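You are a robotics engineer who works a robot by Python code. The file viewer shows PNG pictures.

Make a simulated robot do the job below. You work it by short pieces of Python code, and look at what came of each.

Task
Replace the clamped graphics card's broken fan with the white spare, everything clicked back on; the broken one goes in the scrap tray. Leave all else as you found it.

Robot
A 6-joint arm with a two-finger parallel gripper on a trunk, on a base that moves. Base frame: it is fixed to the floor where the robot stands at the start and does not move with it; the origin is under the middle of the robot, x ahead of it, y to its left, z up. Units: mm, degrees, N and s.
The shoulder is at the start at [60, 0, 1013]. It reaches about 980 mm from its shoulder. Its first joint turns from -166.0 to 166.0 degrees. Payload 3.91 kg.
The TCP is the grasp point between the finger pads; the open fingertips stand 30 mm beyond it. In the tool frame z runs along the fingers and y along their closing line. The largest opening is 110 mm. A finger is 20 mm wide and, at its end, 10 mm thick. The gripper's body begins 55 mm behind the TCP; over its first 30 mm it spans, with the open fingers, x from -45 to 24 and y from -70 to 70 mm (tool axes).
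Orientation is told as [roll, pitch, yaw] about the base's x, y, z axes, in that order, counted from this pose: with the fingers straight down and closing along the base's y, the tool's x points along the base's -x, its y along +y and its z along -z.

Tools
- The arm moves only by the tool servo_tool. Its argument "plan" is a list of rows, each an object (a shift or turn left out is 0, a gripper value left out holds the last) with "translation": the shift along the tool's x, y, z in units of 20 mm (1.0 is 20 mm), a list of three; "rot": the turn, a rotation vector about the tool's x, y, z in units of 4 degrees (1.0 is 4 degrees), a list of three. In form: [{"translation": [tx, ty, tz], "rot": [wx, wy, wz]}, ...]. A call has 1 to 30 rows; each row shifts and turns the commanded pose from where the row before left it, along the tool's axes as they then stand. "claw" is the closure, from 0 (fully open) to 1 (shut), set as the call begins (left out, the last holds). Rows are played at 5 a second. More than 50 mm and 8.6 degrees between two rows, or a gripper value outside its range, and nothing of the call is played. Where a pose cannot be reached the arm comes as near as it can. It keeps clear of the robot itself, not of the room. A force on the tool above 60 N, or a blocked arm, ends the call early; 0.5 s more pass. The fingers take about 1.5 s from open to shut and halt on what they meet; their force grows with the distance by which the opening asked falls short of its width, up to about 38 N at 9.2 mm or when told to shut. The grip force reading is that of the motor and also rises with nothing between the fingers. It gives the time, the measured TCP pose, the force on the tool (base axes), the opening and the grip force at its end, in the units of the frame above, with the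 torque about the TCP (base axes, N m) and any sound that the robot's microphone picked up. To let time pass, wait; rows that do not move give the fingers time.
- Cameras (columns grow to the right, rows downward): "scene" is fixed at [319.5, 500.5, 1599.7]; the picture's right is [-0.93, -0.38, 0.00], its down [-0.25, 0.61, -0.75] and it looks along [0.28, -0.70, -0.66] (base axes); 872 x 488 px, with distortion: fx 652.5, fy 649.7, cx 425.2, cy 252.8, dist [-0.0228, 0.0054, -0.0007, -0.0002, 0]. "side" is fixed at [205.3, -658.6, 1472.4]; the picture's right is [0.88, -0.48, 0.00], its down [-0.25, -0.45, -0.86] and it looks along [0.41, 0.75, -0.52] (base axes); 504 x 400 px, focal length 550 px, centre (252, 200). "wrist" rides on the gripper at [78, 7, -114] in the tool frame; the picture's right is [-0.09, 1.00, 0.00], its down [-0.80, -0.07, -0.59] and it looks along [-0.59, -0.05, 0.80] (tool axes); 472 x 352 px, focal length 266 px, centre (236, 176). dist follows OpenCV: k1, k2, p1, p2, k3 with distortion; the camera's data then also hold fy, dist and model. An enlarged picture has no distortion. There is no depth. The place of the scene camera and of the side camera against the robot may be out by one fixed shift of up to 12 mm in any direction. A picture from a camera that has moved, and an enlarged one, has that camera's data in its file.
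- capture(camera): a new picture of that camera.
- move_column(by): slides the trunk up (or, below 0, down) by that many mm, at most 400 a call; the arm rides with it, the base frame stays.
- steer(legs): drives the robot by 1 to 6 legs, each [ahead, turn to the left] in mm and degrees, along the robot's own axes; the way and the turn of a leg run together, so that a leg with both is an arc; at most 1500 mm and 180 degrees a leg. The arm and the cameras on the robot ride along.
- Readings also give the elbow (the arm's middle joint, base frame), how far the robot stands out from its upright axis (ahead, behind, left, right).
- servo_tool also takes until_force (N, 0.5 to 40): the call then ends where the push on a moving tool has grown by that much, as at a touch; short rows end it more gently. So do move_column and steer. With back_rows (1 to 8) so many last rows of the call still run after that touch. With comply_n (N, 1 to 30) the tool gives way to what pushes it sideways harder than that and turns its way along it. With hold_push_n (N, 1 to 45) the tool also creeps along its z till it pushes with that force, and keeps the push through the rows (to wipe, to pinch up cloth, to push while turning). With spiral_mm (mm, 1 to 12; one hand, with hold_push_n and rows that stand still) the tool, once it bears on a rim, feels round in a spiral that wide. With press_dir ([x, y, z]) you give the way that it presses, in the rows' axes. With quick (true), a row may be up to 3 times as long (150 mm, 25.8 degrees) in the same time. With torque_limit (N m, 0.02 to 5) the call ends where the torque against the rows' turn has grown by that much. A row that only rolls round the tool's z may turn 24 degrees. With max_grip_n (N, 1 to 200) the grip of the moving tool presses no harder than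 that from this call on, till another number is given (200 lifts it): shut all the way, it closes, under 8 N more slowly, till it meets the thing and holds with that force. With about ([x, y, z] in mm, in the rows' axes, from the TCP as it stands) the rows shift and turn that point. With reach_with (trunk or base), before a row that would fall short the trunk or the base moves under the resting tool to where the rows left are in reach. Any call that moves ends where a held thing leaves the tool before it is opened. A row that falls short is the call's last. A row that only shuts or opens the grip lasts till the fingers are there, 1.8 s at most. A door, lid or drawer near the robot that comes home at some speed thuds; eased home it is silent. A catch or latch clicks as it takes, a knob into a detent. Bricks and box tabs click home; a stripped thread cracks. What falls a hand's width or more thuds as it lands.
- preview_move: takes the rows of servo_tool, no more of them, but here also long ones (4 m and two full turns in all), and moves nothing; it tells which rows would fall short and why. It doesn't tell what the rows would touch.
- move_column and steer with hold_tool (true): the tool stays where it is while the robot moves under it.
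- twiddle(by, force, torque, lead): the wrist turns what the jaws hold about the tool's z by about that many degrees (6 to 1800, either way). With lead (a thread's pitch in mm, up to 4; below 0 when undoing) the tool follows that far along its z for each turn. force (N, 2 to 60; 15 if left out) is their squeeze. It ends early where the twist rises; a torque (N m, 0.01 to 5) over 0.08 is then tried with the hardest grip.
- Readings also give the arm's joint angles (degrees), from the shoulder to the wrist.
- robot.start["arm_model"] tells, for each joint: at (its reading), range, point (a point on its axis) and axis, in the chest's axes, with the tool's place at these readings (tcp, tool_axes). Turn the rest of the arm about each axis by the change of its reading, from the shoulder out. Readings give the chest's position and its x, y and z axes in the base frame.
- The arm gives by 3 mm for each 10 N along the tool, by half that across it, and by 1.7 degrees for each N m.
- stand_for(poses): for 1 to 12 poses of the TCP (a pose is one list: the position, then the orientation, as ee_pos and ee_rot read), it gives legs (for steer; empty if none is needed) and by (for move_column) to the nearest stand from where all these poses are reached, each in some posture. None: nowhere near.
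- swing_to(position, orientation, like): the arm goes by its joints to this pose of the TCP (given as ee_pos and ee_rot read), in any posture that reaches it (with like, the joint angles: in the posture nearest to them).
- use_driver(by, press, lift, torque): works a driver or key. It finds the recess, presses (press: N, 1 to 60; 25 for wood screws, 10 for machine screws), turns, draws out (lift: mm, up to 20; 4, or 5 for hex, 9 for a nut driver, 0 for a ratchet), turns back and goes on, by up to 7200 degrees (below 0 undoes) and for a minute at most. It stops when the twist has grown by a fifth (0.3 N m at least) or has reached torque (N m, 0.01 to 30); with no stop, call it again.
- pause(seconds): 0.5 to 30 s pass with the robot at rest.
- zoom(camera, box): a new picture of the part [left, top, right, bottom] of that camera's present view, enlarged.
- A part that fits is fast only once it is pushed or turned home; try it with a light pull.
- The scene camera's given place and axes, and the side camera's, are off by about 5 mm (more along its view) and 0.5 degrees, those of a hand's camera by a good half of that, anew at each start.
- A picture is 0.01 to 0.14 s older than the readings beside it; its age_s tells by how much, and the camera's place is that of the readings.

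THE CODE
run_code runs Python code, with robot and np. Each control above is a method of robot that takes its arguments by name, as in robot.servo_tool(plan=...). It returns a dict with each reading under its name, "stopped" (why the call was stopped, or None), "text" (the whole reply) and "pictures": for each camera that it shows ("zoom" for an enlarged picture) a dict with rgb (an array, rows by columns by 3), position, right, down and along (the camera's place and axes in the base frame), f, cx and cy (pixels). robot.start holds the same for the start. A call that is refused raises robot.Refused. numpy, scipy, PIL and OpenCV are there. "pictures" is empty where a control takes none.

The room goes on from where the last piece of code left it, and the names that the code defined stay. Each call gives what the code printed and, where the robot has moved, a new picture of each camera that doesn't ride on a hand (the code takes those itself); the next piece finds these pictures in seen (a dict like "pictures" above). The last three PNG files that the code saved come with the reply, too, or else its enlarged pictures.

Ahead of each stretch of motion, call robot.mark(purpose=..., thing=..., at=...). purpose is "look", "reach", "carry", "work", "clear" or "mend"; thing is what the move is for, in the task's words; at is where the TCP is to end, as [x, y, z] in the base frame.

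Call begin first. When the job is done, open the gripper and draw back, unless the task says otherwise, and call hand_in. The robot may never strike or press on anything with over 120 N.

Request:
begin()

```text
The code runs in /workdir/runs/start0.
clock: 0.0
ee_pos: [357.6, -239.5, 1145.7]
ee_rot: [0.0, 0.0, 0.0]
force: [-0.2, 0.7, -1.0]
ft_torque: [-0.02, 0.01, 0.01]
grip_width: 109.9
grip_force: 0.2
joint angles: [38.8, -3.3, 0.0, 109.0, 0.0, 74.4, -38.8]
elbow: [69.7, -6.5, 1413.1]
trunk travel left (down, up): [-438.0, 172.0]
robot x, y, heading: [6.2, -0.5, -0.1]
stands out: [412.0, 260.0, 263.0, 308.0]
chest position: [0.5, 0.9, 1012.2]
chest axes: [[1.0, 0.0001, 0.0], [-0.0001, 1.0, 0.0], [0.0, 0.0, 1.0]]
at 0 s; pictures: scene, side
```

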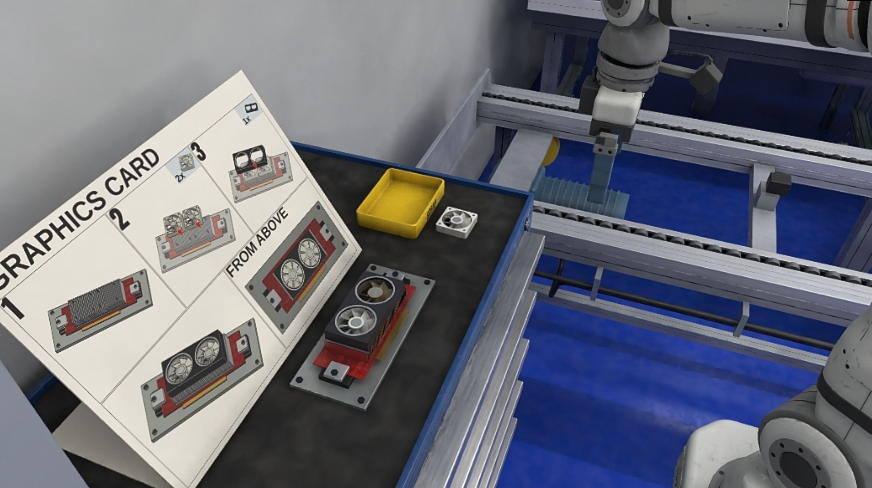

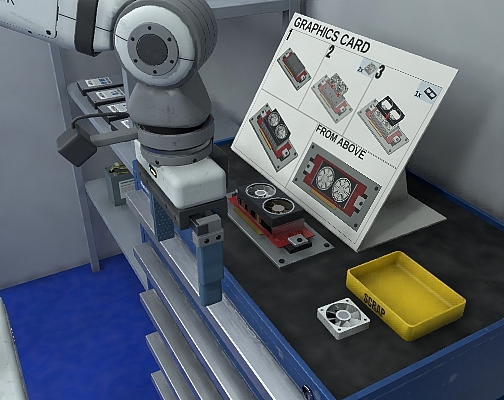

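```python
print(robot.start.keys())
print(robot.start['arm_model'])
from PIL import Image
def save(p,name):
    Image.fromarray(p['rgb']).save(name)
def zoom(cam,box,name):
    r=robot.zoom(camera=cam,box=box)
    p=r['pictures']['zoom']; save(p,name); print(name,p['rgb'].shape,{k:v for k,v in p.items() if k!='rgb'})
    return p
z1=zoom('scene',[280,250,450,420],'z1.png')
z2=zoom('scene',[130,80,310,280],'z2.png')
z3=zoom('side',[220,170,340,280],'z3.png')
```

```text
dict_keys(['stopped', 'text', 'clock', 'ee_pos', 'ee_rot', 'force', 'ft_torque', 'grip_width', 'grip_force', 'joint angles', 'elbow', 'trunk travel left (down, up)', 'robot x, y, heading', 'stands out', 'chest position', 'chest axes', 'pictures', 'arm_model'])
{'at': [38.75, -3.34, 0.0, 108.98, 0.0, 74.37, -38.76], 'range': [[-164.0, 164.0], [-84.0, 118.0], [0.0, 0.0], [2.0, 147.0], [-164.0, 164.0], [-115.0, 115.0], [-172.0, 172.0]], 'point': [[60.0, 0.0, -159.8], [60.0, 0.0, 0.2], [54.5, 4.4, 120.0], [71.2, -9.0, 401.7], [168.1, -86.8, 406.2], [357.0, -238.4, 338.4], [357.0, -238.4, 268.4]], 'axis': [[0.0, 0.0, -1.0], [0.626, 0.7798, 0.0], [0.0, 0.0, 0.0], [0.626, 0.7798, 0.0], [0.751, -0.6028, -0.2695], [0.626, 0.7799, 0.0], [-0.0001, 0.0, -1.0]], 'slides': [False, False, False, False, False, False, False], 'tcp': [357.0, -238.4, 133.4], 'tool_axes': [[-1.0, -0.0001, 0.0001], [-0.0001, 1.0, 0.0], [-0.0001, 0.0, -1.0]]}
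z1.png (487, 872, 3) {'position': array([ 319.5,  500.5, 1599.7]), 'right': array([-0.9257, -0.3784,  0.    ]), 'down': array([-0.2496,  0.6105, -0.7517]), 'along': array([ 0.2844, -0.6958, -0.6596]), 'f': 1856.4, 'cx': 607.7, 'cy': 7.8, 'age_s': 0.034}
z2.png (487, 872, 3) {'position': array([ 319.5,  500.5, 1599.7]), 'right': array([-0.9257, -0.3784,  0.    ]), 'down': array([-0.2496,  0.6105, -0.7517]), 'along': array([ 0.2844, -0.6958, -0.6596]), 'f': 1574.8, 'cx': 933.1, 'cy': 420.8, 'age_s': 0.034}
z3.png (400, 504, 3) {'position': array([ 205.3, -658.6, 1472.4]), 'right': array([ 0.8785, -0.4778,  0.    ]), 'down': array([-0.2462, -0.4526, -0.8571]), 'along': array([ 0.4095,  0.7529, -0.5152]), 'f': 1998.2, 'cx': 150.2, 'cy': 109.1, 'age_s': 0.042}
at 0 s; pictures: z1.png, z2.png, z3.png
```

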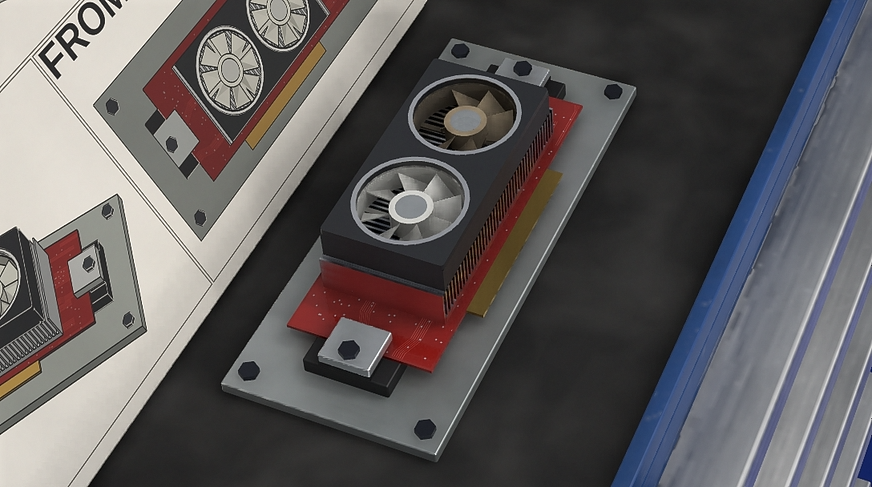

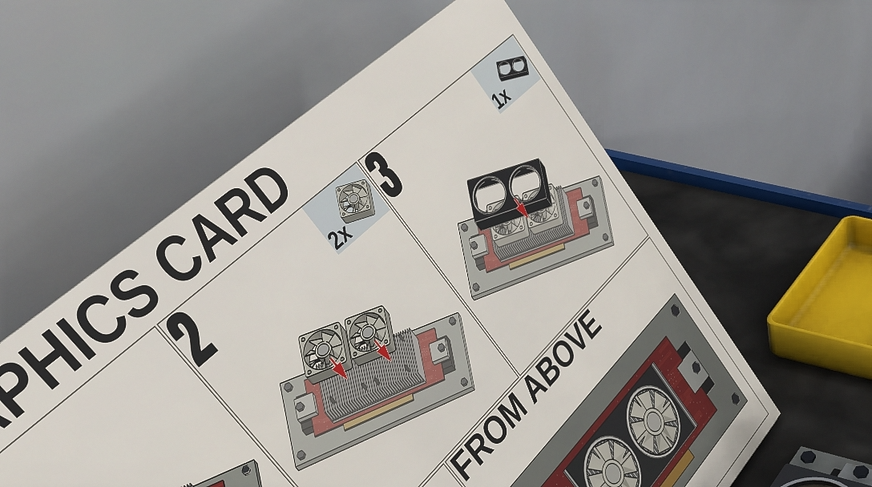

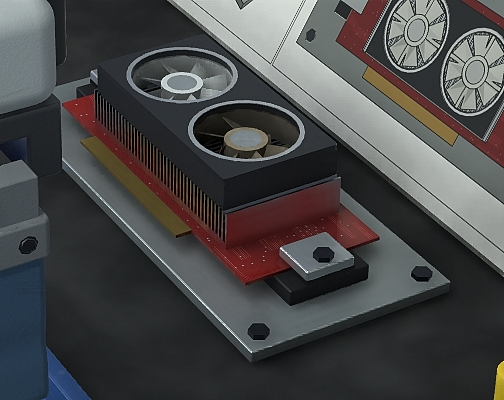

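```python
z4=zoom('scene',[145,195,245,280],'z4.png')
z5=zoom('scene',[215,135,305,210],'z5.png')
z6=zoom('scene',[420,190,500,250],'z6.png')
```

```text
z4.png (487, 872, 3) {'position': array([ 319.5,  500.5, 1599.7]), 'right': array([-0.9257, -0.3784,  0.    ]), 'down': array([-0.2496,  0.6105, -0.7517]), 'along': array([ 0.2844, -0.6958, -0.6596]), 'f': 3709.2, 'cx': 1748.4, 'cy': 330.8, 'age_s': 0.034}
z5.png (487, 872, 3) {'position': array([ 319.5,  500.5, 1599.7]), 'right': array([-0.9257, -0.3784,  0.    ]), 'down': array([-0.2496,  0.6105, -0.7517]), 'along': array([ 0.2844, -0.6958, -0.6596]), 'f': 4210.7, 'cx': 1504.1, 'cy': 764.9, 'age_s': 0.034}
z6.png (487, 872, 3) {'position': array([ 319.5,  500.5, 1599.7]), 'right': array([-0.9257, -0.3784,  0.    ]), 'down': array([-0.2496,  0.6105, -0.7517]), 'along': array([ 0.2844, -0.6958, -0.6596]), 'f': 5270.7, 'cx': 154.7, 'cy': 509.7, 'age_s': 0.034}
at 0 s; pictures: z4.png, z5.png, z6.png
```

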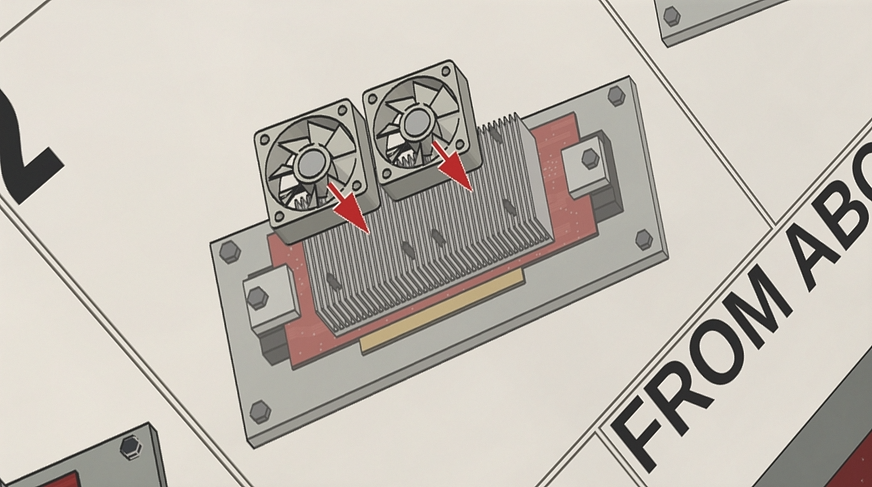

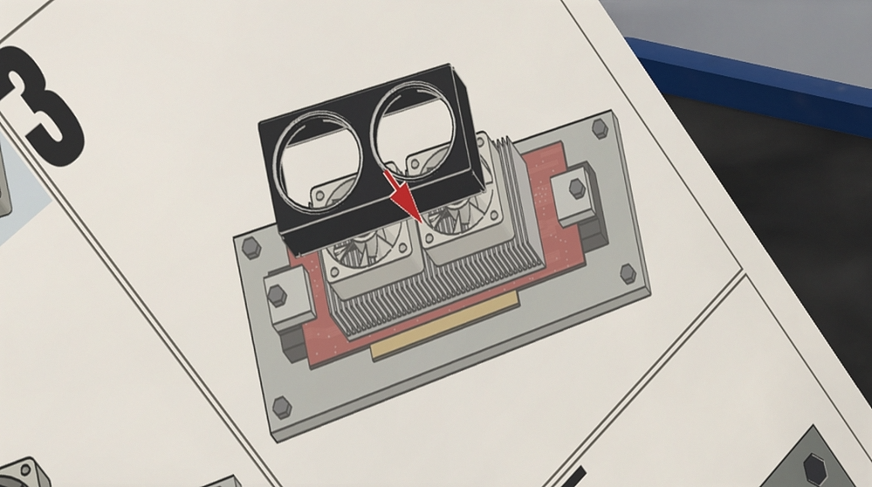

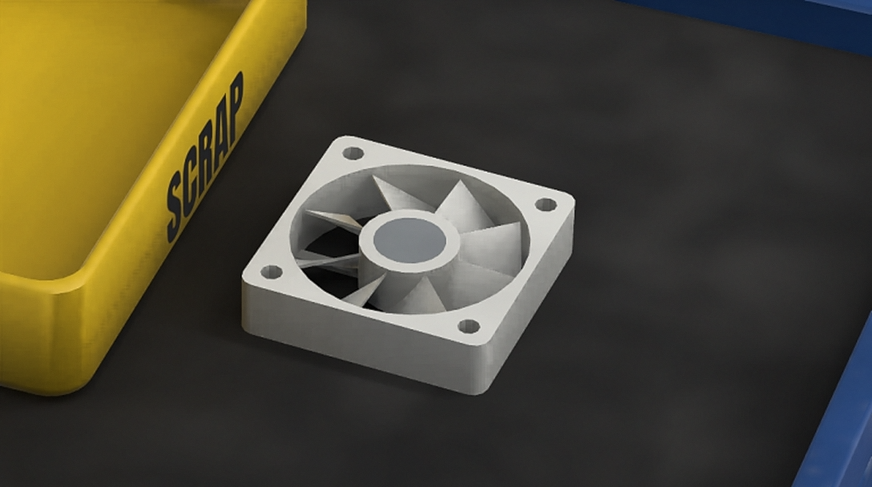

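```python
z7=zoom('side',[300,60,384,127],'z7.png')
z8=zoom('side',[345,85,429,152],'z8.png')
z9=zoom('side',[302,283,386,350],'z9.png')
```

```text
z7.png (400, 504, 3) {'position': array([ 205.3, -658.6, 1472.4]), 'right': array([ 0.8785, -0.4778,  0.    ]), 'down': array([-0.2462, -0.4526, -0.8571]), 'along': array([ 0.4095,  0.7529, -0.5152]), 'f': 3280.6, 'cx': -285.3, 'cy': 835.8, 'age_s': 0.042}
z8.png (400, 504, 3) {'position': array([ 205.3, -658.6, 1472.4]), 'right': array([ 0.8785, -0.4778,  0.    ]), 'down': array([-0.2462, -0.4526, -0.8571]), 'along': array([ 0.4095,  0.7529, -0.5152]), 'f': 3280.6, 'cx': -554.0, 'cy': 686.6, 'age_s': 0.042}
z9.png (400, 504, 3) {'position': array([ 205.3, -658.6, 1472.4]), 'right': array([ 0.8785, -0.4778,  0.    ]), 'down': array([-0.2462, -0.4526, -0.8571]), 'along': array([ 0.4095,  0.7529, -0.5152]), 'f': 3280.6, 'cx': -297.3, 'cy': -495.5, 'age_s': 0.042}
at 0 s; pictures: z7.png, z8.png, z9.png
```

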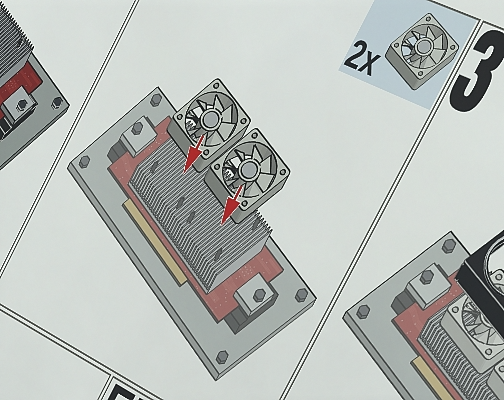

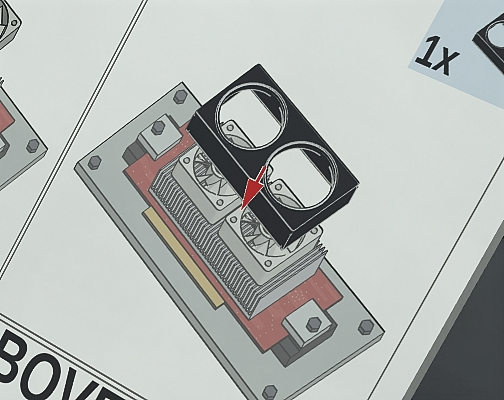

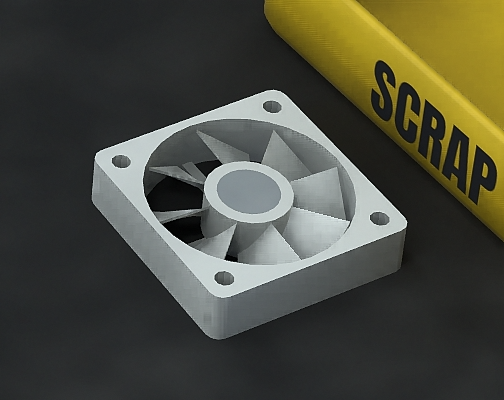

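```python
def ray(p,u,v):
    d=p['along']+p['right']*(u-p['cx'])/p['f']+p['down']*(v-p['cy'])/p.get('fy',p['f'])
    return np.array(p['position'],float),d/np.linalg.norm(d)
def tri(*obs):
    A=np.zeros((3,3));b=np.zeros(3);rs=[]
    for p,u,v in obs:
        o,d=ray(p,u,v);M=np.eye(3)-np.outer(d,d);A+=M;b+=M@o;rs.append((o,M))
    x=np.linalg.solve(A,b)
    return x.round(1),[round(float(np.linalg.norm(M@(x-o))),1) for o,M in rs]
def onz(p,u,v,z):
    o,d=ray(p,u,v);return o+d*(z-o[2])/d[2]
def proj(p,X):
    d=np.array(X,float)-p['position'];w=d@p['along']
    return np.stack([p['cx']+p['f']*(d@p['right'])/w,p['cy']+p.get('fy',p['f'])*(d@p['down'])/w],-1)
print('spare hub',tri((z6,410,240),(z9,248,191)))
for a,b in [((353,153),(379,218)),((546,204),(224,278)),((469,326),(120,161)),((271,272),(272,106))]:
    print('hole',tri((z6,*a),(z9,*b)))
print('hub broken',tri((z1,465,121),(z3,246,139)))
print('hub good',tri((z1,411,207),(z3,181,82)))
print('shroud -y,-x',tri((z1,548,88),(z3,224,180)))
print('shroud -y,+x',tri((z1,434,59),(z3,337,145)))
print('shroud +y,-x',tri((z1,443,265),(z3,97,66)))
print('shroud +y,+x',tri((z1,321,228),(z3,198,36)))
print('plate',tri((z1,636,87),(z3,251,353)),tri((z1,451,39),(z3,451,283)))
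print('bolts',tri((z1,613,90),(z3,258,329)),tri((z1,460,49),(z3,422,272)))
zA=zoom('scene',[320,260,420,340],'zA.png')
zB=zoom('side',[232,175,316,242],'zB.png')
w=robot.capture(camera='wrist')['pictures']['wrist'];save(w,'w.png');print({k:v for k,v in w.items() if k!='rgb'})
```

```text
spare hub (array([ 569.1, -244.6,  976.7]), [3.3, 3.3])
hole (array([ 588.5, -265.2,  977.2]), [3.3, 3.3])
hole (array([ 548.4, -264.1,  977.3]), [3.5, 3.5])
hole (array([ 549.7, -223.9,  977.3]), [3.4, 3.4])
hole (array([ 590. , -225.2,  977.1]), [3.2, 3.2])
hub broken (array([ 600.9,  -23.9, 1010.2]), [2.7, 2.7])
hub good (array([ 599.7,   32.3, 1010.7]), [2.6, 2.6])
shroud -y,-x (array([ 572.7,  -53.4, 1014.5]), [3.1, 3.1])
shroud -y,+x (array([ 630. ,  -51.9, 1013.8]), [2.7, 2.7])
shroud +y,-x (array([ 570.6,   59.1, 1013.9]), [3.2, 3.2])
shroud +y,+x (array([ 626.1,   61.2, 1014.7]), [3.8, 3.8])
plate (array([ 552.3, -112.1,  970.6]), [3.2, 3.2]) (array([ 652.4, -110.3,  969.6]), [2.7, 2.7])
bolts (array([ 560.8, -103. ,  973.5]), [3.1, 3.1]) (array([ 643.1, -101.8,  973.2]), [2.7, 2.7])
zA.png (487, 872, 3) {'position': array([ 319.5,  500.5, 1599.7]), 'right': array([-0.9257, -0.3784,  0.    ]), 'down': array([-0.2496,  0.6105, -0.7517]), 'along': array([ 0.2844, -0.6958, -0.6596]), 'f': 3954.4, 'cx': 770.8, 'cy': -44.1, 'age_s': 0.034}
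zB.png (400, 504, 3) {'position': array([ 205.3, -658.6, 1472.4]), 'right': array([ 0.8785, -0.4778,  0.    ]), 'down': array([-0.2462, -0.4526, -0.8571]), 'along': array([ 0.4095,  0.7529, -0.5152]), 'f': 3280.6, 'cx': 120.7, 'cy': 149.3, 'age_s': 0.042}
{'position': array([ 278.5, -230.7, 1258.9]), 'right': array([ 0.087 ,  0.9962, -0.0016]), 'down': array([ 0.8021, -0.0691,  0.5932]), 'along': array([ 0.5908, -0.0529, -0.8051]), 'f': 266.0, 'cx': 236.0, 'cy': 176.0, 'age_s': 0.045}
at 0 s; pictures: zA.png, zB.png, w.png
```

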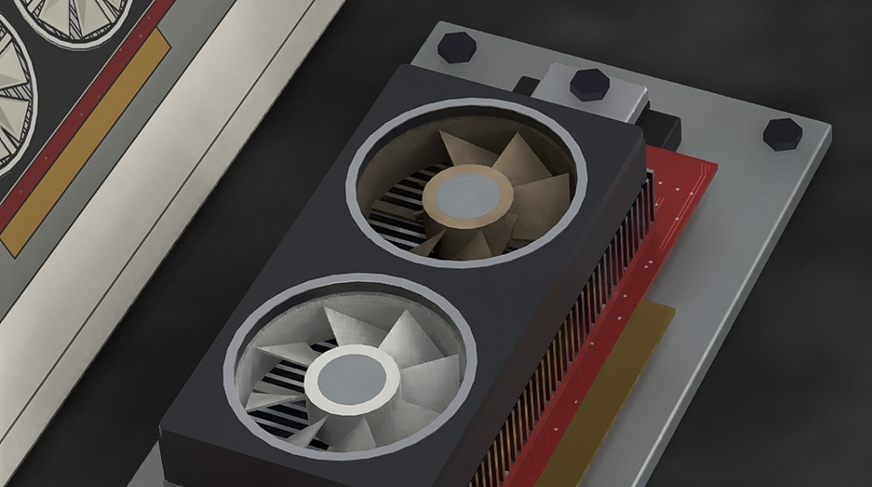

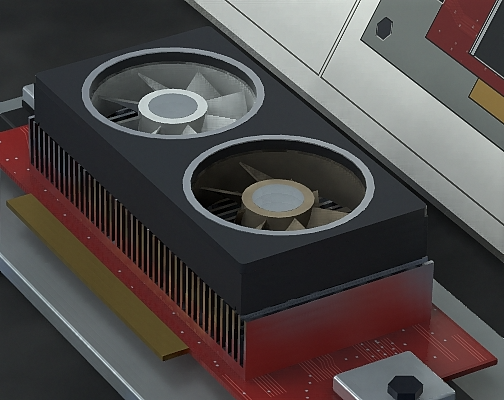

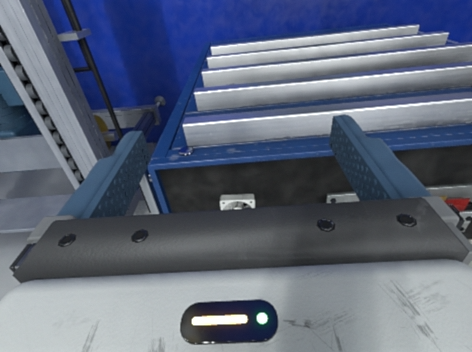

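```python
import cv2
from scipy.spatial.transform import Rotation as Rot
R0=np.array([[-1,0,0],[0,1,0],[0,0,-1.]])
def Rof(rpy): return Rot.from_euler('xyz',rpy,degrees=True).as_matrix()@R0
def fingerpts(r):
    R=Rof(r['ee_rot']);w=r['grip_width']/2
    return np.array([np.array(r['ee_pos'])+R@np.array([x,s*(w+t),30]) for s in(-1,1) for x,t in((-10,0),(10,0),(10,10),(-10,10))])
def draw(p,pts,name,s=1,col=(255,0,0)):
    im=cv2.resize(p['rgb'],None,fx=s,fy=s,interpolation=cv2.INTER_CUBIC)
    for q in proj(p,pts): cv2.circle(im,(int(round((q[0])*s)),int(round((q[1])*s))),2,col,-1)
    Image.fromarray(im).save(name)
f1=zoom('scene',[555,130,655,215],'f1.png')
f2=zoom('side',[135,195,255,315],'f2.png')
f3=zoom('wrist',[60,90,420,240],'f3.png')
fp=fingerpts(robot.start)
draw(f1,fp,'f1.png');draw(f2,fp,'f2.png',2);draw(f3,fp,'f3.png',2)
print(fp);print(proj(f1,fp),proj(f2,fp),proj(f3,fp))
S=robot.start['pictures']['scene'];D=robot.start['pictures']['side']
print('sheet bottom -y',tri((S,362,250),(D,357,250)),'top',tri((S,241,70),(D,460,69)))
print('sheet bottom +y',onz(S,193,487,965))
print('table edge',onz(S,524,205,965),onz(S,398,487,965),onz(S,300,150,965))
print('tray',tri((S,418,223),(D,347,271)),tri((S,444,180),(D,410,326)),tri((S,388,168),(D,466,301)),tri((S,356,210),(D,398,251)))
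```

```text
f1.png (487, 872, 3) {'position': array([ 319.5,  500.5, 1599.7]), 'right': array([-0.9257, -0.3784,  0.    ]), 'down': array([-0.2496,  0.6105, -0.7517]), 'along': array([ 0.2844, -0.6958, -0.6596]), 'f': 3709.2, 'cx': -588.8, 'cy': 703.0, 'age_s': 0.034}
f2.png (400, 504, 3) {'position': array([ 205.3, -658.6, 1472.4]), 'right': array([ 0.8785, -0.4778,  0.    ]), 'down': array([-0.2462, -0.4526, -0.8571]), 'along': array([ 0.4095,  0.7529, -0.5152]), 'f': 1831.7, 'cx': 442.0, 'cy': 16.7, 'age_s': 0.042}
f3.png (352, 472, 3) {'position': array([ 278.5, -230.7, 1258.9]), 'right': array([ 0.087 ,  0.9962, -0.0016]), 'down': array([ 0.8021, -0.0691,  0.5932]), 'along': array([ 0.5908, -0.0529, -0.8051]), 'f': 348.8, 'cx': 230.8, 'cy': 190.4, 'age_s': 0.045}
[[ 367.6  -294.45 1115.7 ]
 [ 347.6  -294.45 1115.7 ]
 [ 347.6  -304.45 1115.7 ]
 [ 367.6  -304.45 1115.7 ]
 [ 367.6  -184.55 1115.7 ]
 [ 347.6  -184.55 1115.7 ]
 [ 347.6  -174.55 1115.7 ]
 [ 367.6  -174.55 1115.7 ]]
[[484.05385232 144.14135605]
 [568.98974279 161.56316576]
 [575.7287959  140.28865302]
 [491.41176977 123.13809483]
 [394.85747387 398.75345945]
 [487.24154869 419.6339908 ]
 [479.02445138 445.5745404 ]
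 [385.89772721 424.32916086]] [[332.28596676 369.32876723]
 [268.20083795 392.39548248]
 [282.83338006 414.2536546 ]
 [347.620144   390.50459074]
 [188.8199254  171.20848185]
 [131.62621246 188.37955348]
 [121.04877189 172.57891441]
 [177.68286835 155.8286965 ]] [[117.7383723  171.92388805]
 [105.55651109 135.47098436]
 [ 84.25556415 137.1588049 ]
 [ 97.86467883 173.38342236]
 [344.52133993 155.26882979]
 [349.31605391 116.15623915]
 [372.41480066 114.32596656]
 [365.95016213 153.69508603]]
sheet bottom -y (array([ 677.2, -132.7,  970.4]), [1.7, 1.7]) top (array([ 829.1, -128.6, 1229.7]), [0.5, 0.5])
sheet bottom +y [676.79327162 267.86944013 965.        ]
table edge [ 490.27721638 -337.6633971   965.        ] [478.42882846 186.78366149 965.        ] [ 908.24457301 -344.48702643  965.        ]
tray (array([ 611.9, -192. ,  996.2]), [2.9, 2.9]) (array([ 617.1, -313.3,  993.4]), [3.2, 3.2]) (array([ 715.4, -311.8,  991.8]), [3.8, 3.8]) (array([ 710.5, -186.6,  993.9]), [4.4, 4.4])
at 0 s; pictures: f1.png, f2.png, f3.png
```

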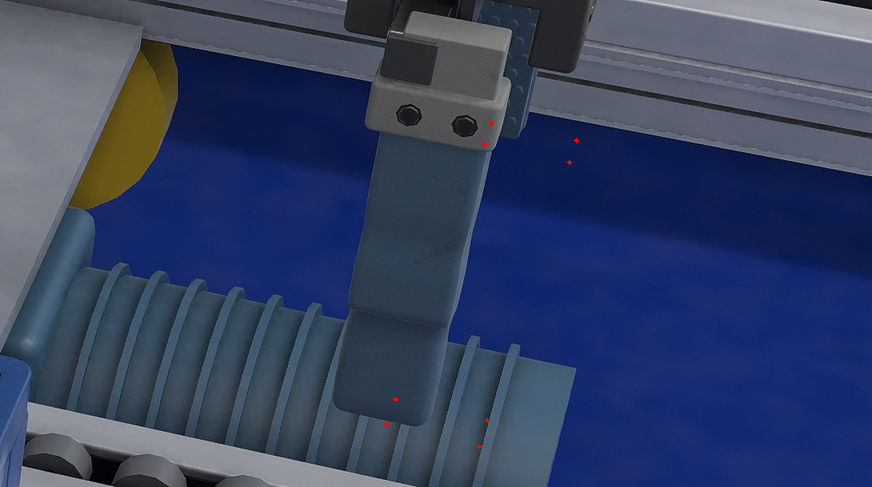

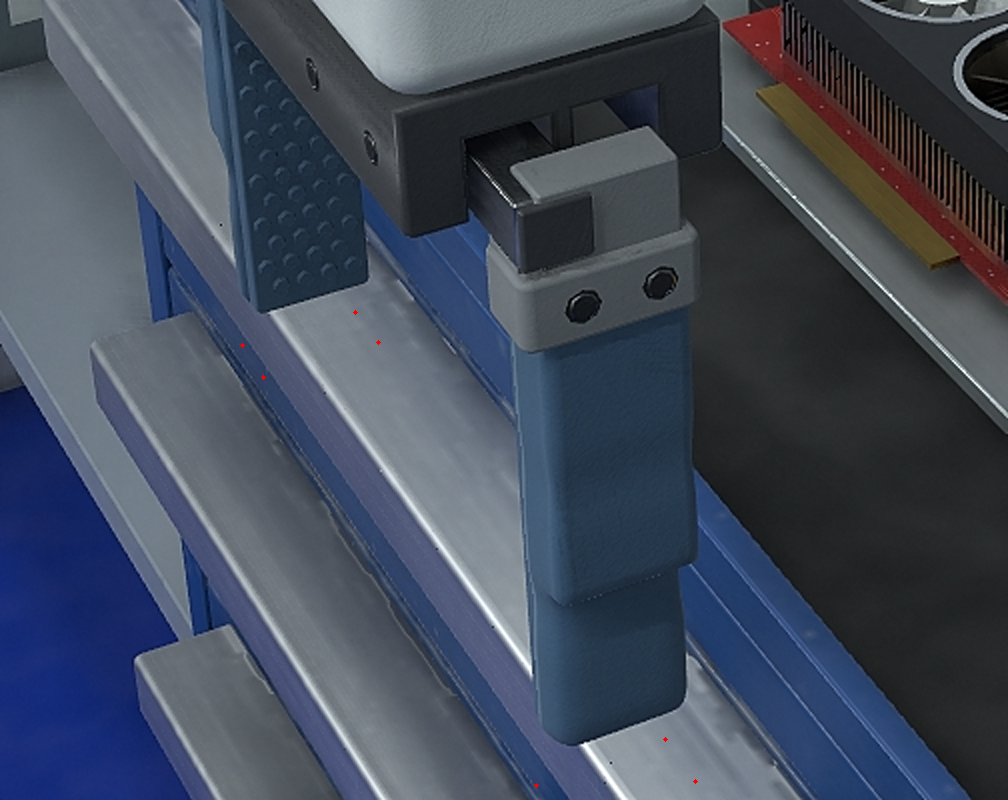

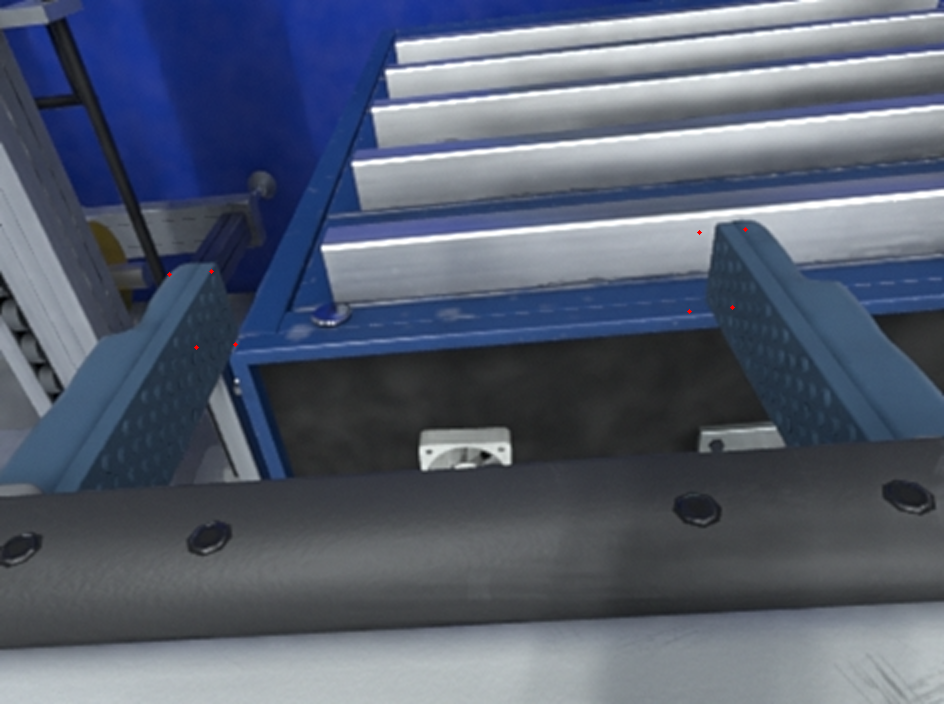

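```python
SZ={'wrist':(472,352,266.,236.,176.),'side':(504,400,550.,252.,200.),'scene':(872,488,651.,425.2,252.8)}
def mosaic(cam,box,s=5):
    W,H,f,cx,cy=SZ[cam];l,t,r_,b=box
    ow,oh=int((r_-l)*s),int((b-t)*s)
    F=f*s;CX=(cx-l)*s;CY=(cy-t)*s
    acc=np.zeros((oh,ow,3),np.float32);wt=np.zeros((oh,ow),np.float32)
    tw,th=int(W/s),int(H/s)
    nx=max(1,int(np.ceil((r_-l-tw)/(tw-8)))+1);ny=max(1,int(np.ceil((b-t-th)/(th-8)))+1)
    for x in np.linspace(l,max(l,r_-tw),nx):
        for y in np.linspace(t,max(t,b-th),ny):
            x=int(x);y=int(y)
            rr=robot.zoom(camera=cam,box=[x,y,min(W,x+tw),min(H,y+th)]);p=rr['pictures']['zoom']
            k=F/p['f'];M=np.array([[k,0,CX-k*p['cx']],[0,k,CY-k*p['cy']]])
            h_,w_=p['rgb'].shape[:2]
            m=np.outer(np.minimum(np.arange(h_)+1,h_-np.arange(h_)),np.minimum(np.arange(w_)+1,w_-np.arange(w_))).astype(np.float32)
            mm=cv2.warpAffine(m,M,(ow,oh))
            acc+=cv2.warpAffine(p['rgb'].astype(np.float32),M,(ow,oh),flags=cv2.INTER_CUBIC,borderMode=cv2.BORDER_REPLICATE)*mm[...,None];wt+=mm
    out={k:p[k] for k in('position','right','down','along')}
    out.update(rgb=np.clip(acc/np.maximum(wt,1e-3)[...,None],0,255).astype(np.uint8),f=F,cx=CX,cy=CY,cam=cam,ee_pos=np.array(cur['ee_pos']),ee_rot=np.array(cur['ee_rot']),gw=cur['grip_width'])
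    return out
def crop(p,box,name,s=2,grid=50,gamma=1.0,pts=None):
    l,t,r_,b=box
    im=(255*(p['rgb'][t:b,l:r_]/255.)**gamma).astype(np.uint8)
    im=cv2.resize(im,None,fx=s,fy=s,interpolation=cv2.INTER_CUBIC)
    if pts is not None:
        for q in pts: cv2.circle(im,(int(round((q[0]-l+.5)*s-.5)),int(round((q[1]-t+.5)*s-.5))),2,(255,0,0),-1)
    Image.fromarray(im).save(name)
cur=robot.start
import time;t0=time.time()
W0=mosaic('wrist',[90,100,380,220],5);print(time.time()-t0,W0['rgb'].shape)
save(W0,'a.png')
crop(W0,[0,100,400,500],'b.png',2,gamma=.7);crop(W0,[1050,50,1450,550],'c.png',2,gamma=.7)
r=robot.capture(camera='wrist');print(r['text'])
```

```text
3.0284132957458496 (600, 1450, 3)
taken
at 0 s; pictures: a.png, b.png, c.png
```

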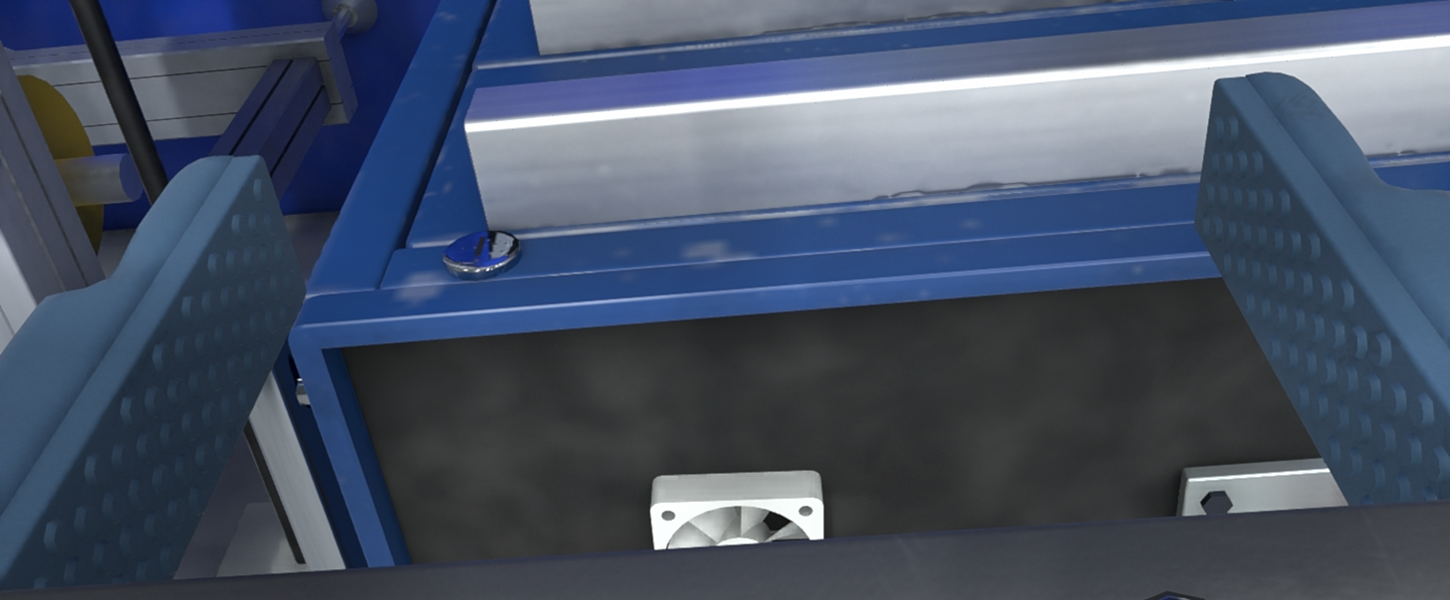

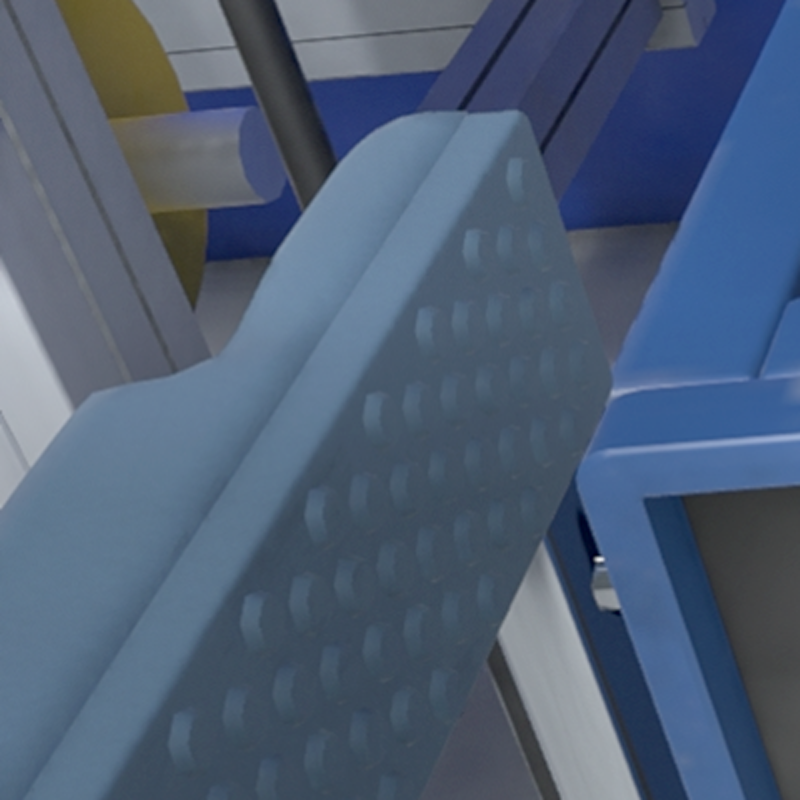

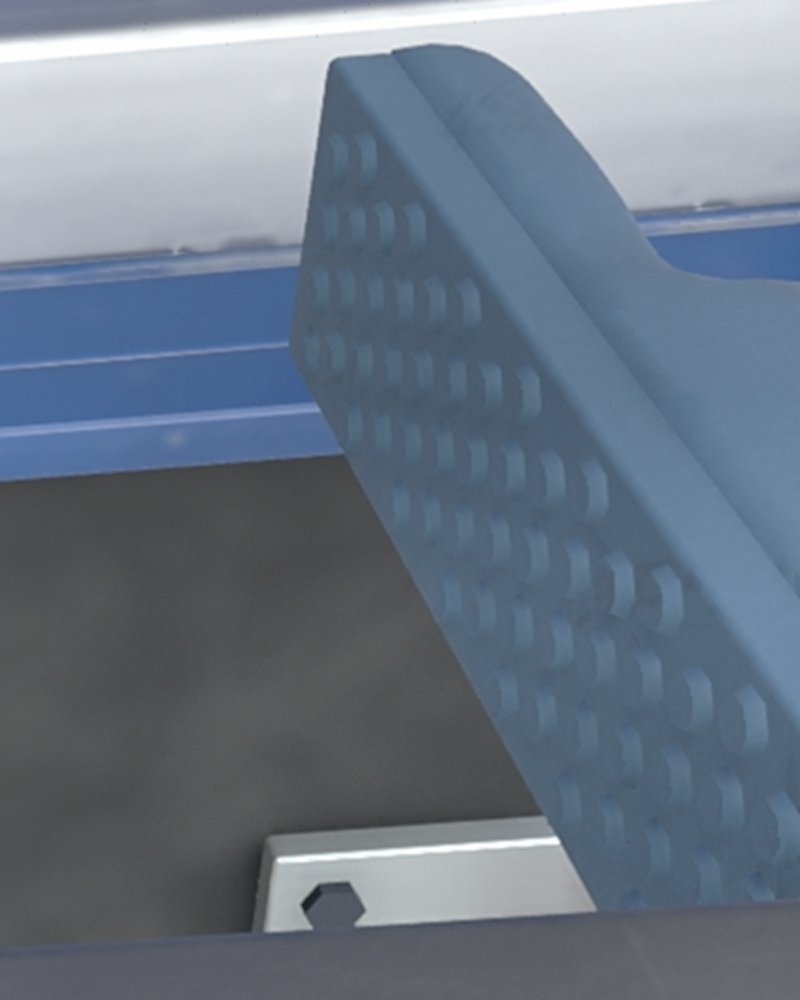

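```python
cmd={'p':np.array(cur['ee_pos'],float),'R':Rof(cur['ee_rot'])}
def show(r):
    print({k:r[k] for k in r if k in('stopped','clock','ee_pos','ee_rot','force','ft_torque','grip_width','grip_force')})
def rows_to(wps,step=35,astep=7.5,p0=None,R0_=None):
    p=cmd['p'].copy() if p0 is None else np.array(p0,float);R=cmd['R'].copy() if R0_ is None else R0_;rows=[]
    for wp in wps:
        P=np.array(wp[0],float);Rt=Rof(wp[1]) if wp[1] is not None else R.copy();st=wp[2] if len(wp)>2 else step
        rv=Rot.from_matrix(R.T@Rt).as_rotvec()
        n=int(max(1,np.ceil(np.linalg.norm(P-p)/st),np.ceil(np.degrees(np.linalg.norm(rv))/astep)))
        d=(P-p)/n
        for i in range(n):
            rows.append({'translation':[float(x) for x in R.T@d/20],'rot':[float(x) for x in np.degrees(rv)/n/4]})
            p=p+d;R=R@Rot.from_rotvec(rv/n).as_matrix()
    return rows,p,R
def sync():
    cmd['p']=np.array(cur['ee_pos'],float);cmd['R']=Rof(cur['ee_rot'])
def go(wps,width=None,still=0,step=35,**kw):
    global cur
    rows,p,R=rows_to(wps,step)
    rows+=[{'translation':[0,0,0]}]*still
    if width is not None: kw['claw']=float(1-width/110)
    cur=robot.servo_tool(plan=rows,**kw);cmd['p']=p;cmd['R']=R
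    print(cur['text']);print('cmd',p.round(2))
    return cur
rows,_,_=rows_to([([500,-102,1112],[0,0,55]),([594,-10,1080],[0,0,91.4])])
print(robot.preview_move(plan=rows)['text'])
robot.mark(purpose='reach',thing='graphics card shroud',at=[594,-10,1026])
r=go([([500,-102,1112],[0,0,55])],width=80)
print(r['pictures'].keys())
W1=mosaic('wrist',[60,0,420,220],4);save(W1,'a.png')
```

```text
every row is in reach
clock: 2.1
ee_pos: [500.1, -101.8, 1112.6]
ee_rot: [-0.3, 0.2, 55.0]
force: [-1.4, 0.3, -0.5]
ft_torque: [0.03, -0.03, -0.03]
grip_width: 79.9
grip_force: 0.0
joint angles: [13.0, 7.6, 0.0, 101.7, -0.1, 70.6, -68.0]
elbow: [146.3, -21.4, 1402.1]
joints allow a turn about the tool's z of: [240.0, -100.0]
trunk travel left (down, up): [-438.0, 172.0]
robot x, y, heading: [6.2, -0.5, -0.1]
stands out: [560.0, 260.0, 263.0, 263.0]
chest position: [0.3, 0.9, 1012.2]
chest axes: [[1.0, 0.0, 0.0002], [0.0, 1.0, 0.0], [-0.0002, 0.0, 1.0]]
cmd [ 500. -102. 1112.]
dict_keys([])
at 2 s; pictures: scene, side, a.png
```

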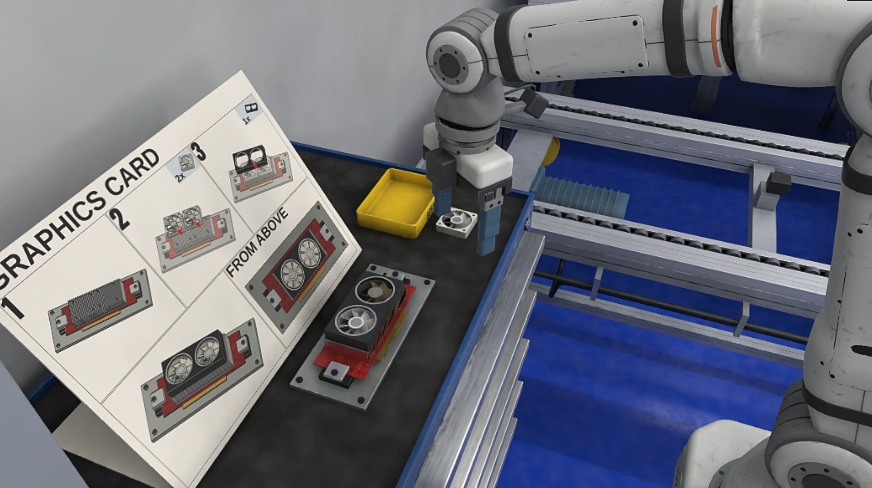

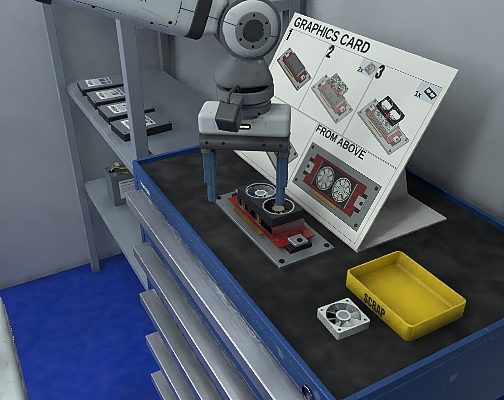

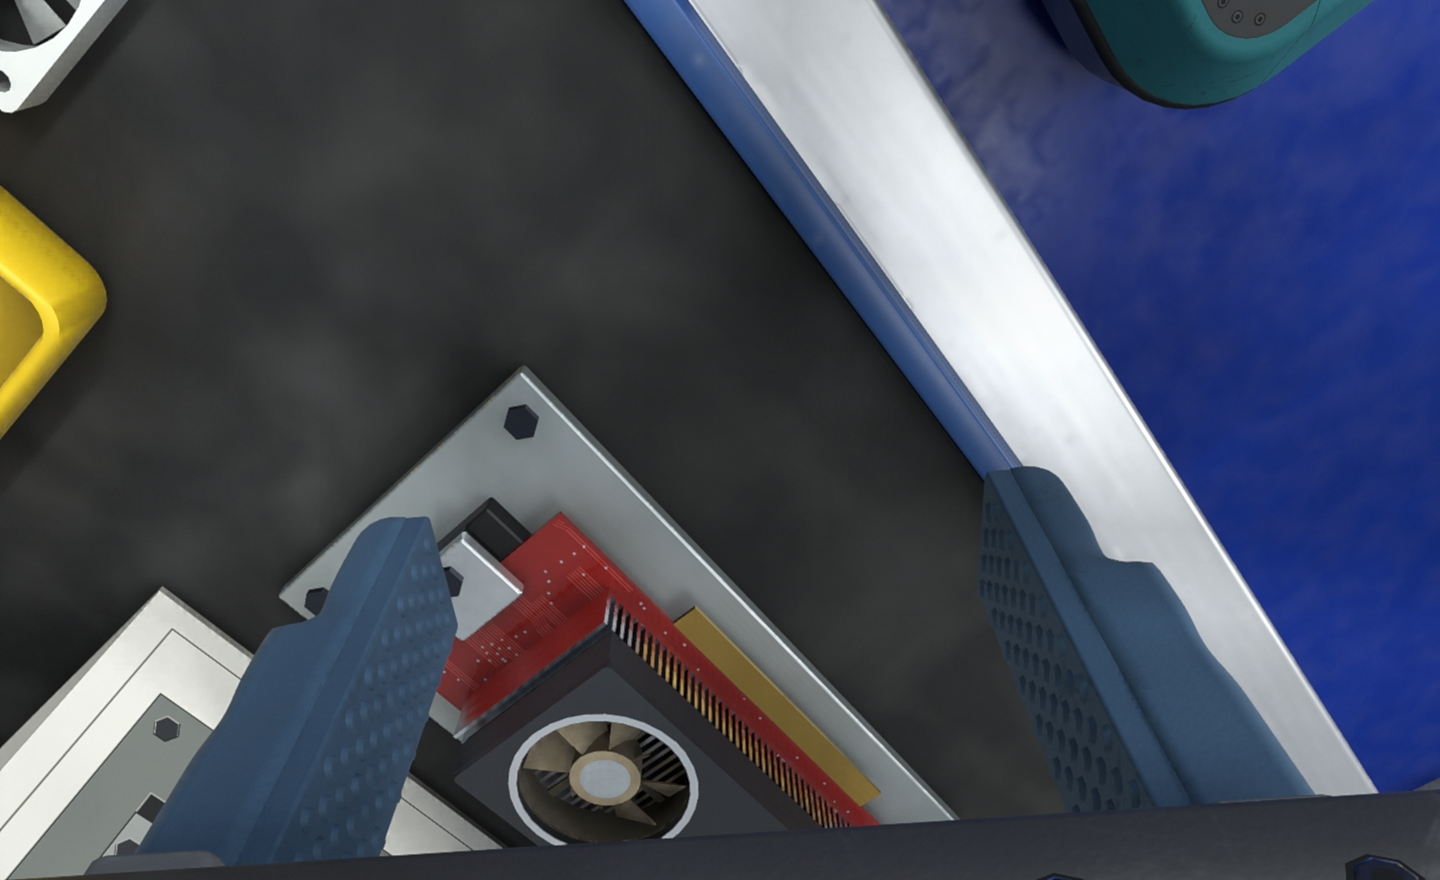

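```python
W1b=mosaic('wrist',[0,0,118,88],4);save(W1b,'b.png')
print(tri((W0,1217,503),(W1,521,423)))
print(onz(W1,604,778,1002),onz(W1,610,667,1006))
F1s=zoom('scene',[415,170,535,265],'x1.png');F1d=zoom('side',[190,130,310,225],'x2.png');cur1=cur
r=go([([594,-10,1075],[0,0,91.4])])
W2=mosaic('wrist',[60,0,420,220],4);save(W2,'a.png');save(W1b,'b.png')
```

```text
(array([ 553.9, -110.8,  962.4]), [0.8, 0.8])
[ 594.70358496  -32.69643672 1002.        ] [ 565.86703557  -60.69376643 1006.        ]
x1.png (487, 872, 3) {'position': array([ 319.5,  500.5, 1599.7]), 'right': array([-0.9257, -0.3784,  0.    ]), 'down': array([-0.2496,  0.6105, -0.7517]), 'along': array([ 0.2844, -0.6958, -0.6596]), 'f': 3332.0, 'cx': 181.3, 'cy': 424.8, 'age_s': 0.048}
x2.png (400, 504, 3) {'position': array([ 205.3, -658.6, 1472.4]), 'right': array([ 0.8785, -0.4778,  0.    ]), 'down': array([-0.2462, -0.4526, -0.8571]), 'along': array([ 0.4095,  0.7529, -0.5152]), 'f': 2307.9, 'cx': 260.4, 'cy': 294.5, 'age_s': 0.022}
clock: 3.8
ee_pos: [593.1, -9.1, 1075.5]
ee_rot: [0.2, 0.1, 91.5]
force: [0.0, -0.5, 0.7]
ft_torque: [-0.02, -0.03, 0.04]
grip_width: 79.9
grip_force: 0.0
joint angles: [1.0, 20.4, 0.0, 90.1, -0.1, 69.7, -92.4]
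elbow: [234.2, -1.0, 1375.1]
joints allow a turn about the tool's z of: [260.0, -80.0]
trunk travel left (down, up): [-438.0, 172.0]
robot x, y, heading: [6.2, -0.5, -0.1]
stands out: [651.0, 260.0, 263.0, 263.0]
chest position: [0.4, 1.0, 1012.2]
chest axes: [[1.0, 0.0, 0.0001], [0.0, 1.0, -0.0001], [-0.0001, 0.0001, 1.0]]
cmd [ 594.  -10. 1075.]
at 4 s; pictures: scene, side, x2.png, a.png, b.png
```

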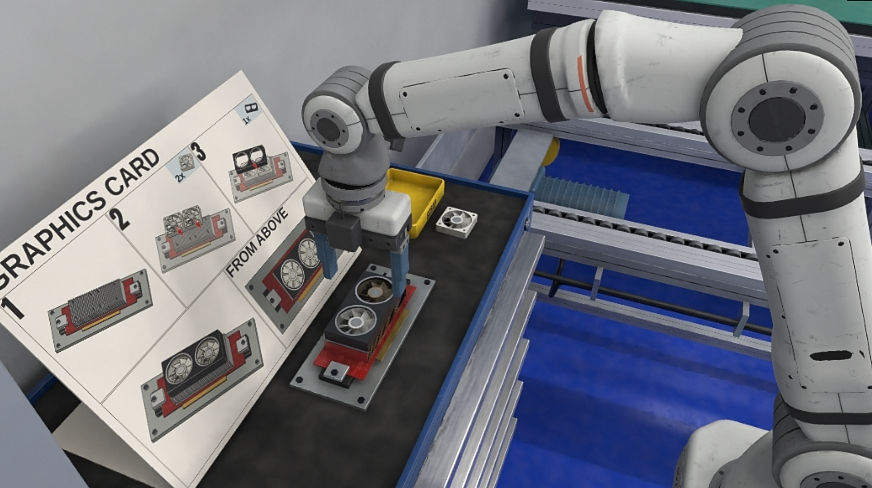

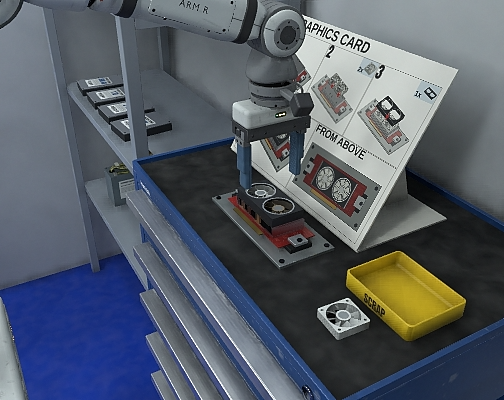

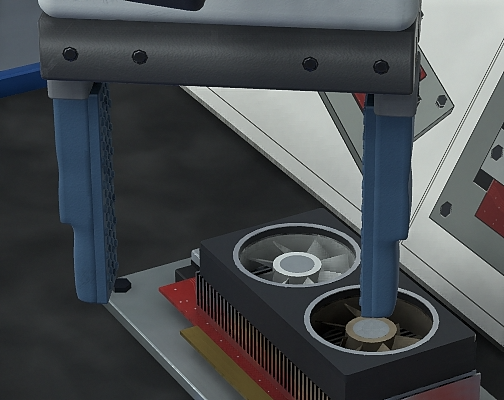

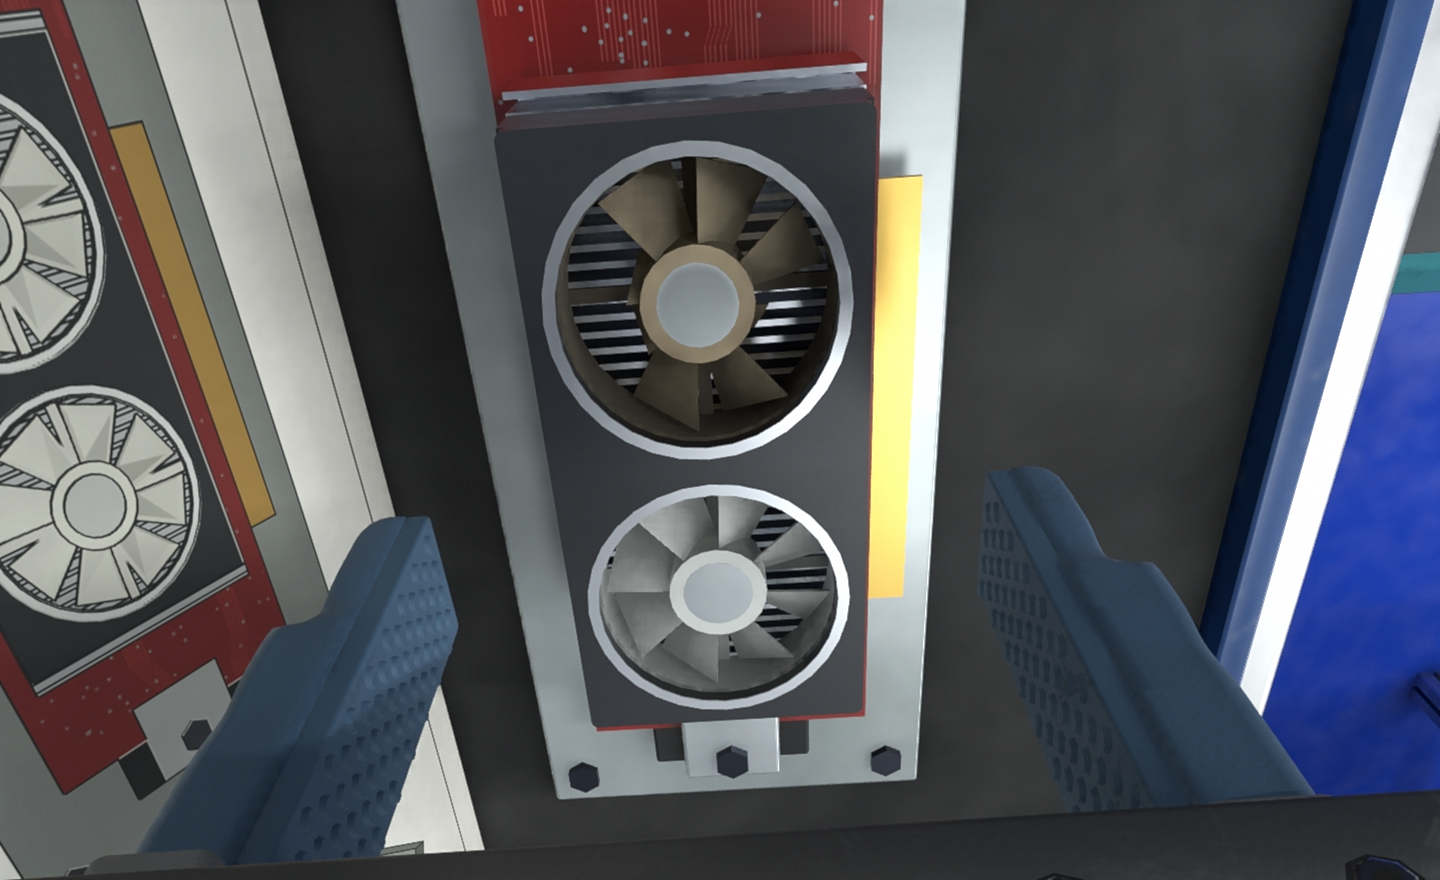

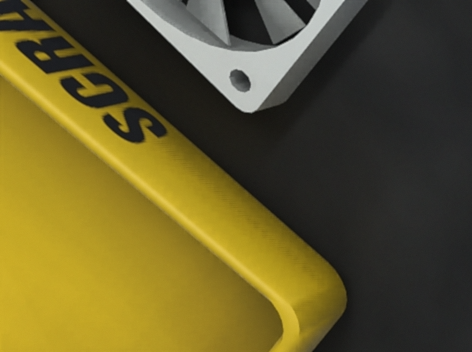

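```python
cur2=cur
S2=mosaic('scene',[285,225,445,415],5);D2=mosaic('side',[205,125,340,275],6)
save(S2,'a.png');save(D2,'b.png')
crop(W1,[400,350,1050,860],'c.png',2,gamma=.7)
```

```text
at 4 s; pictures: a.png, b.png, c.png
```

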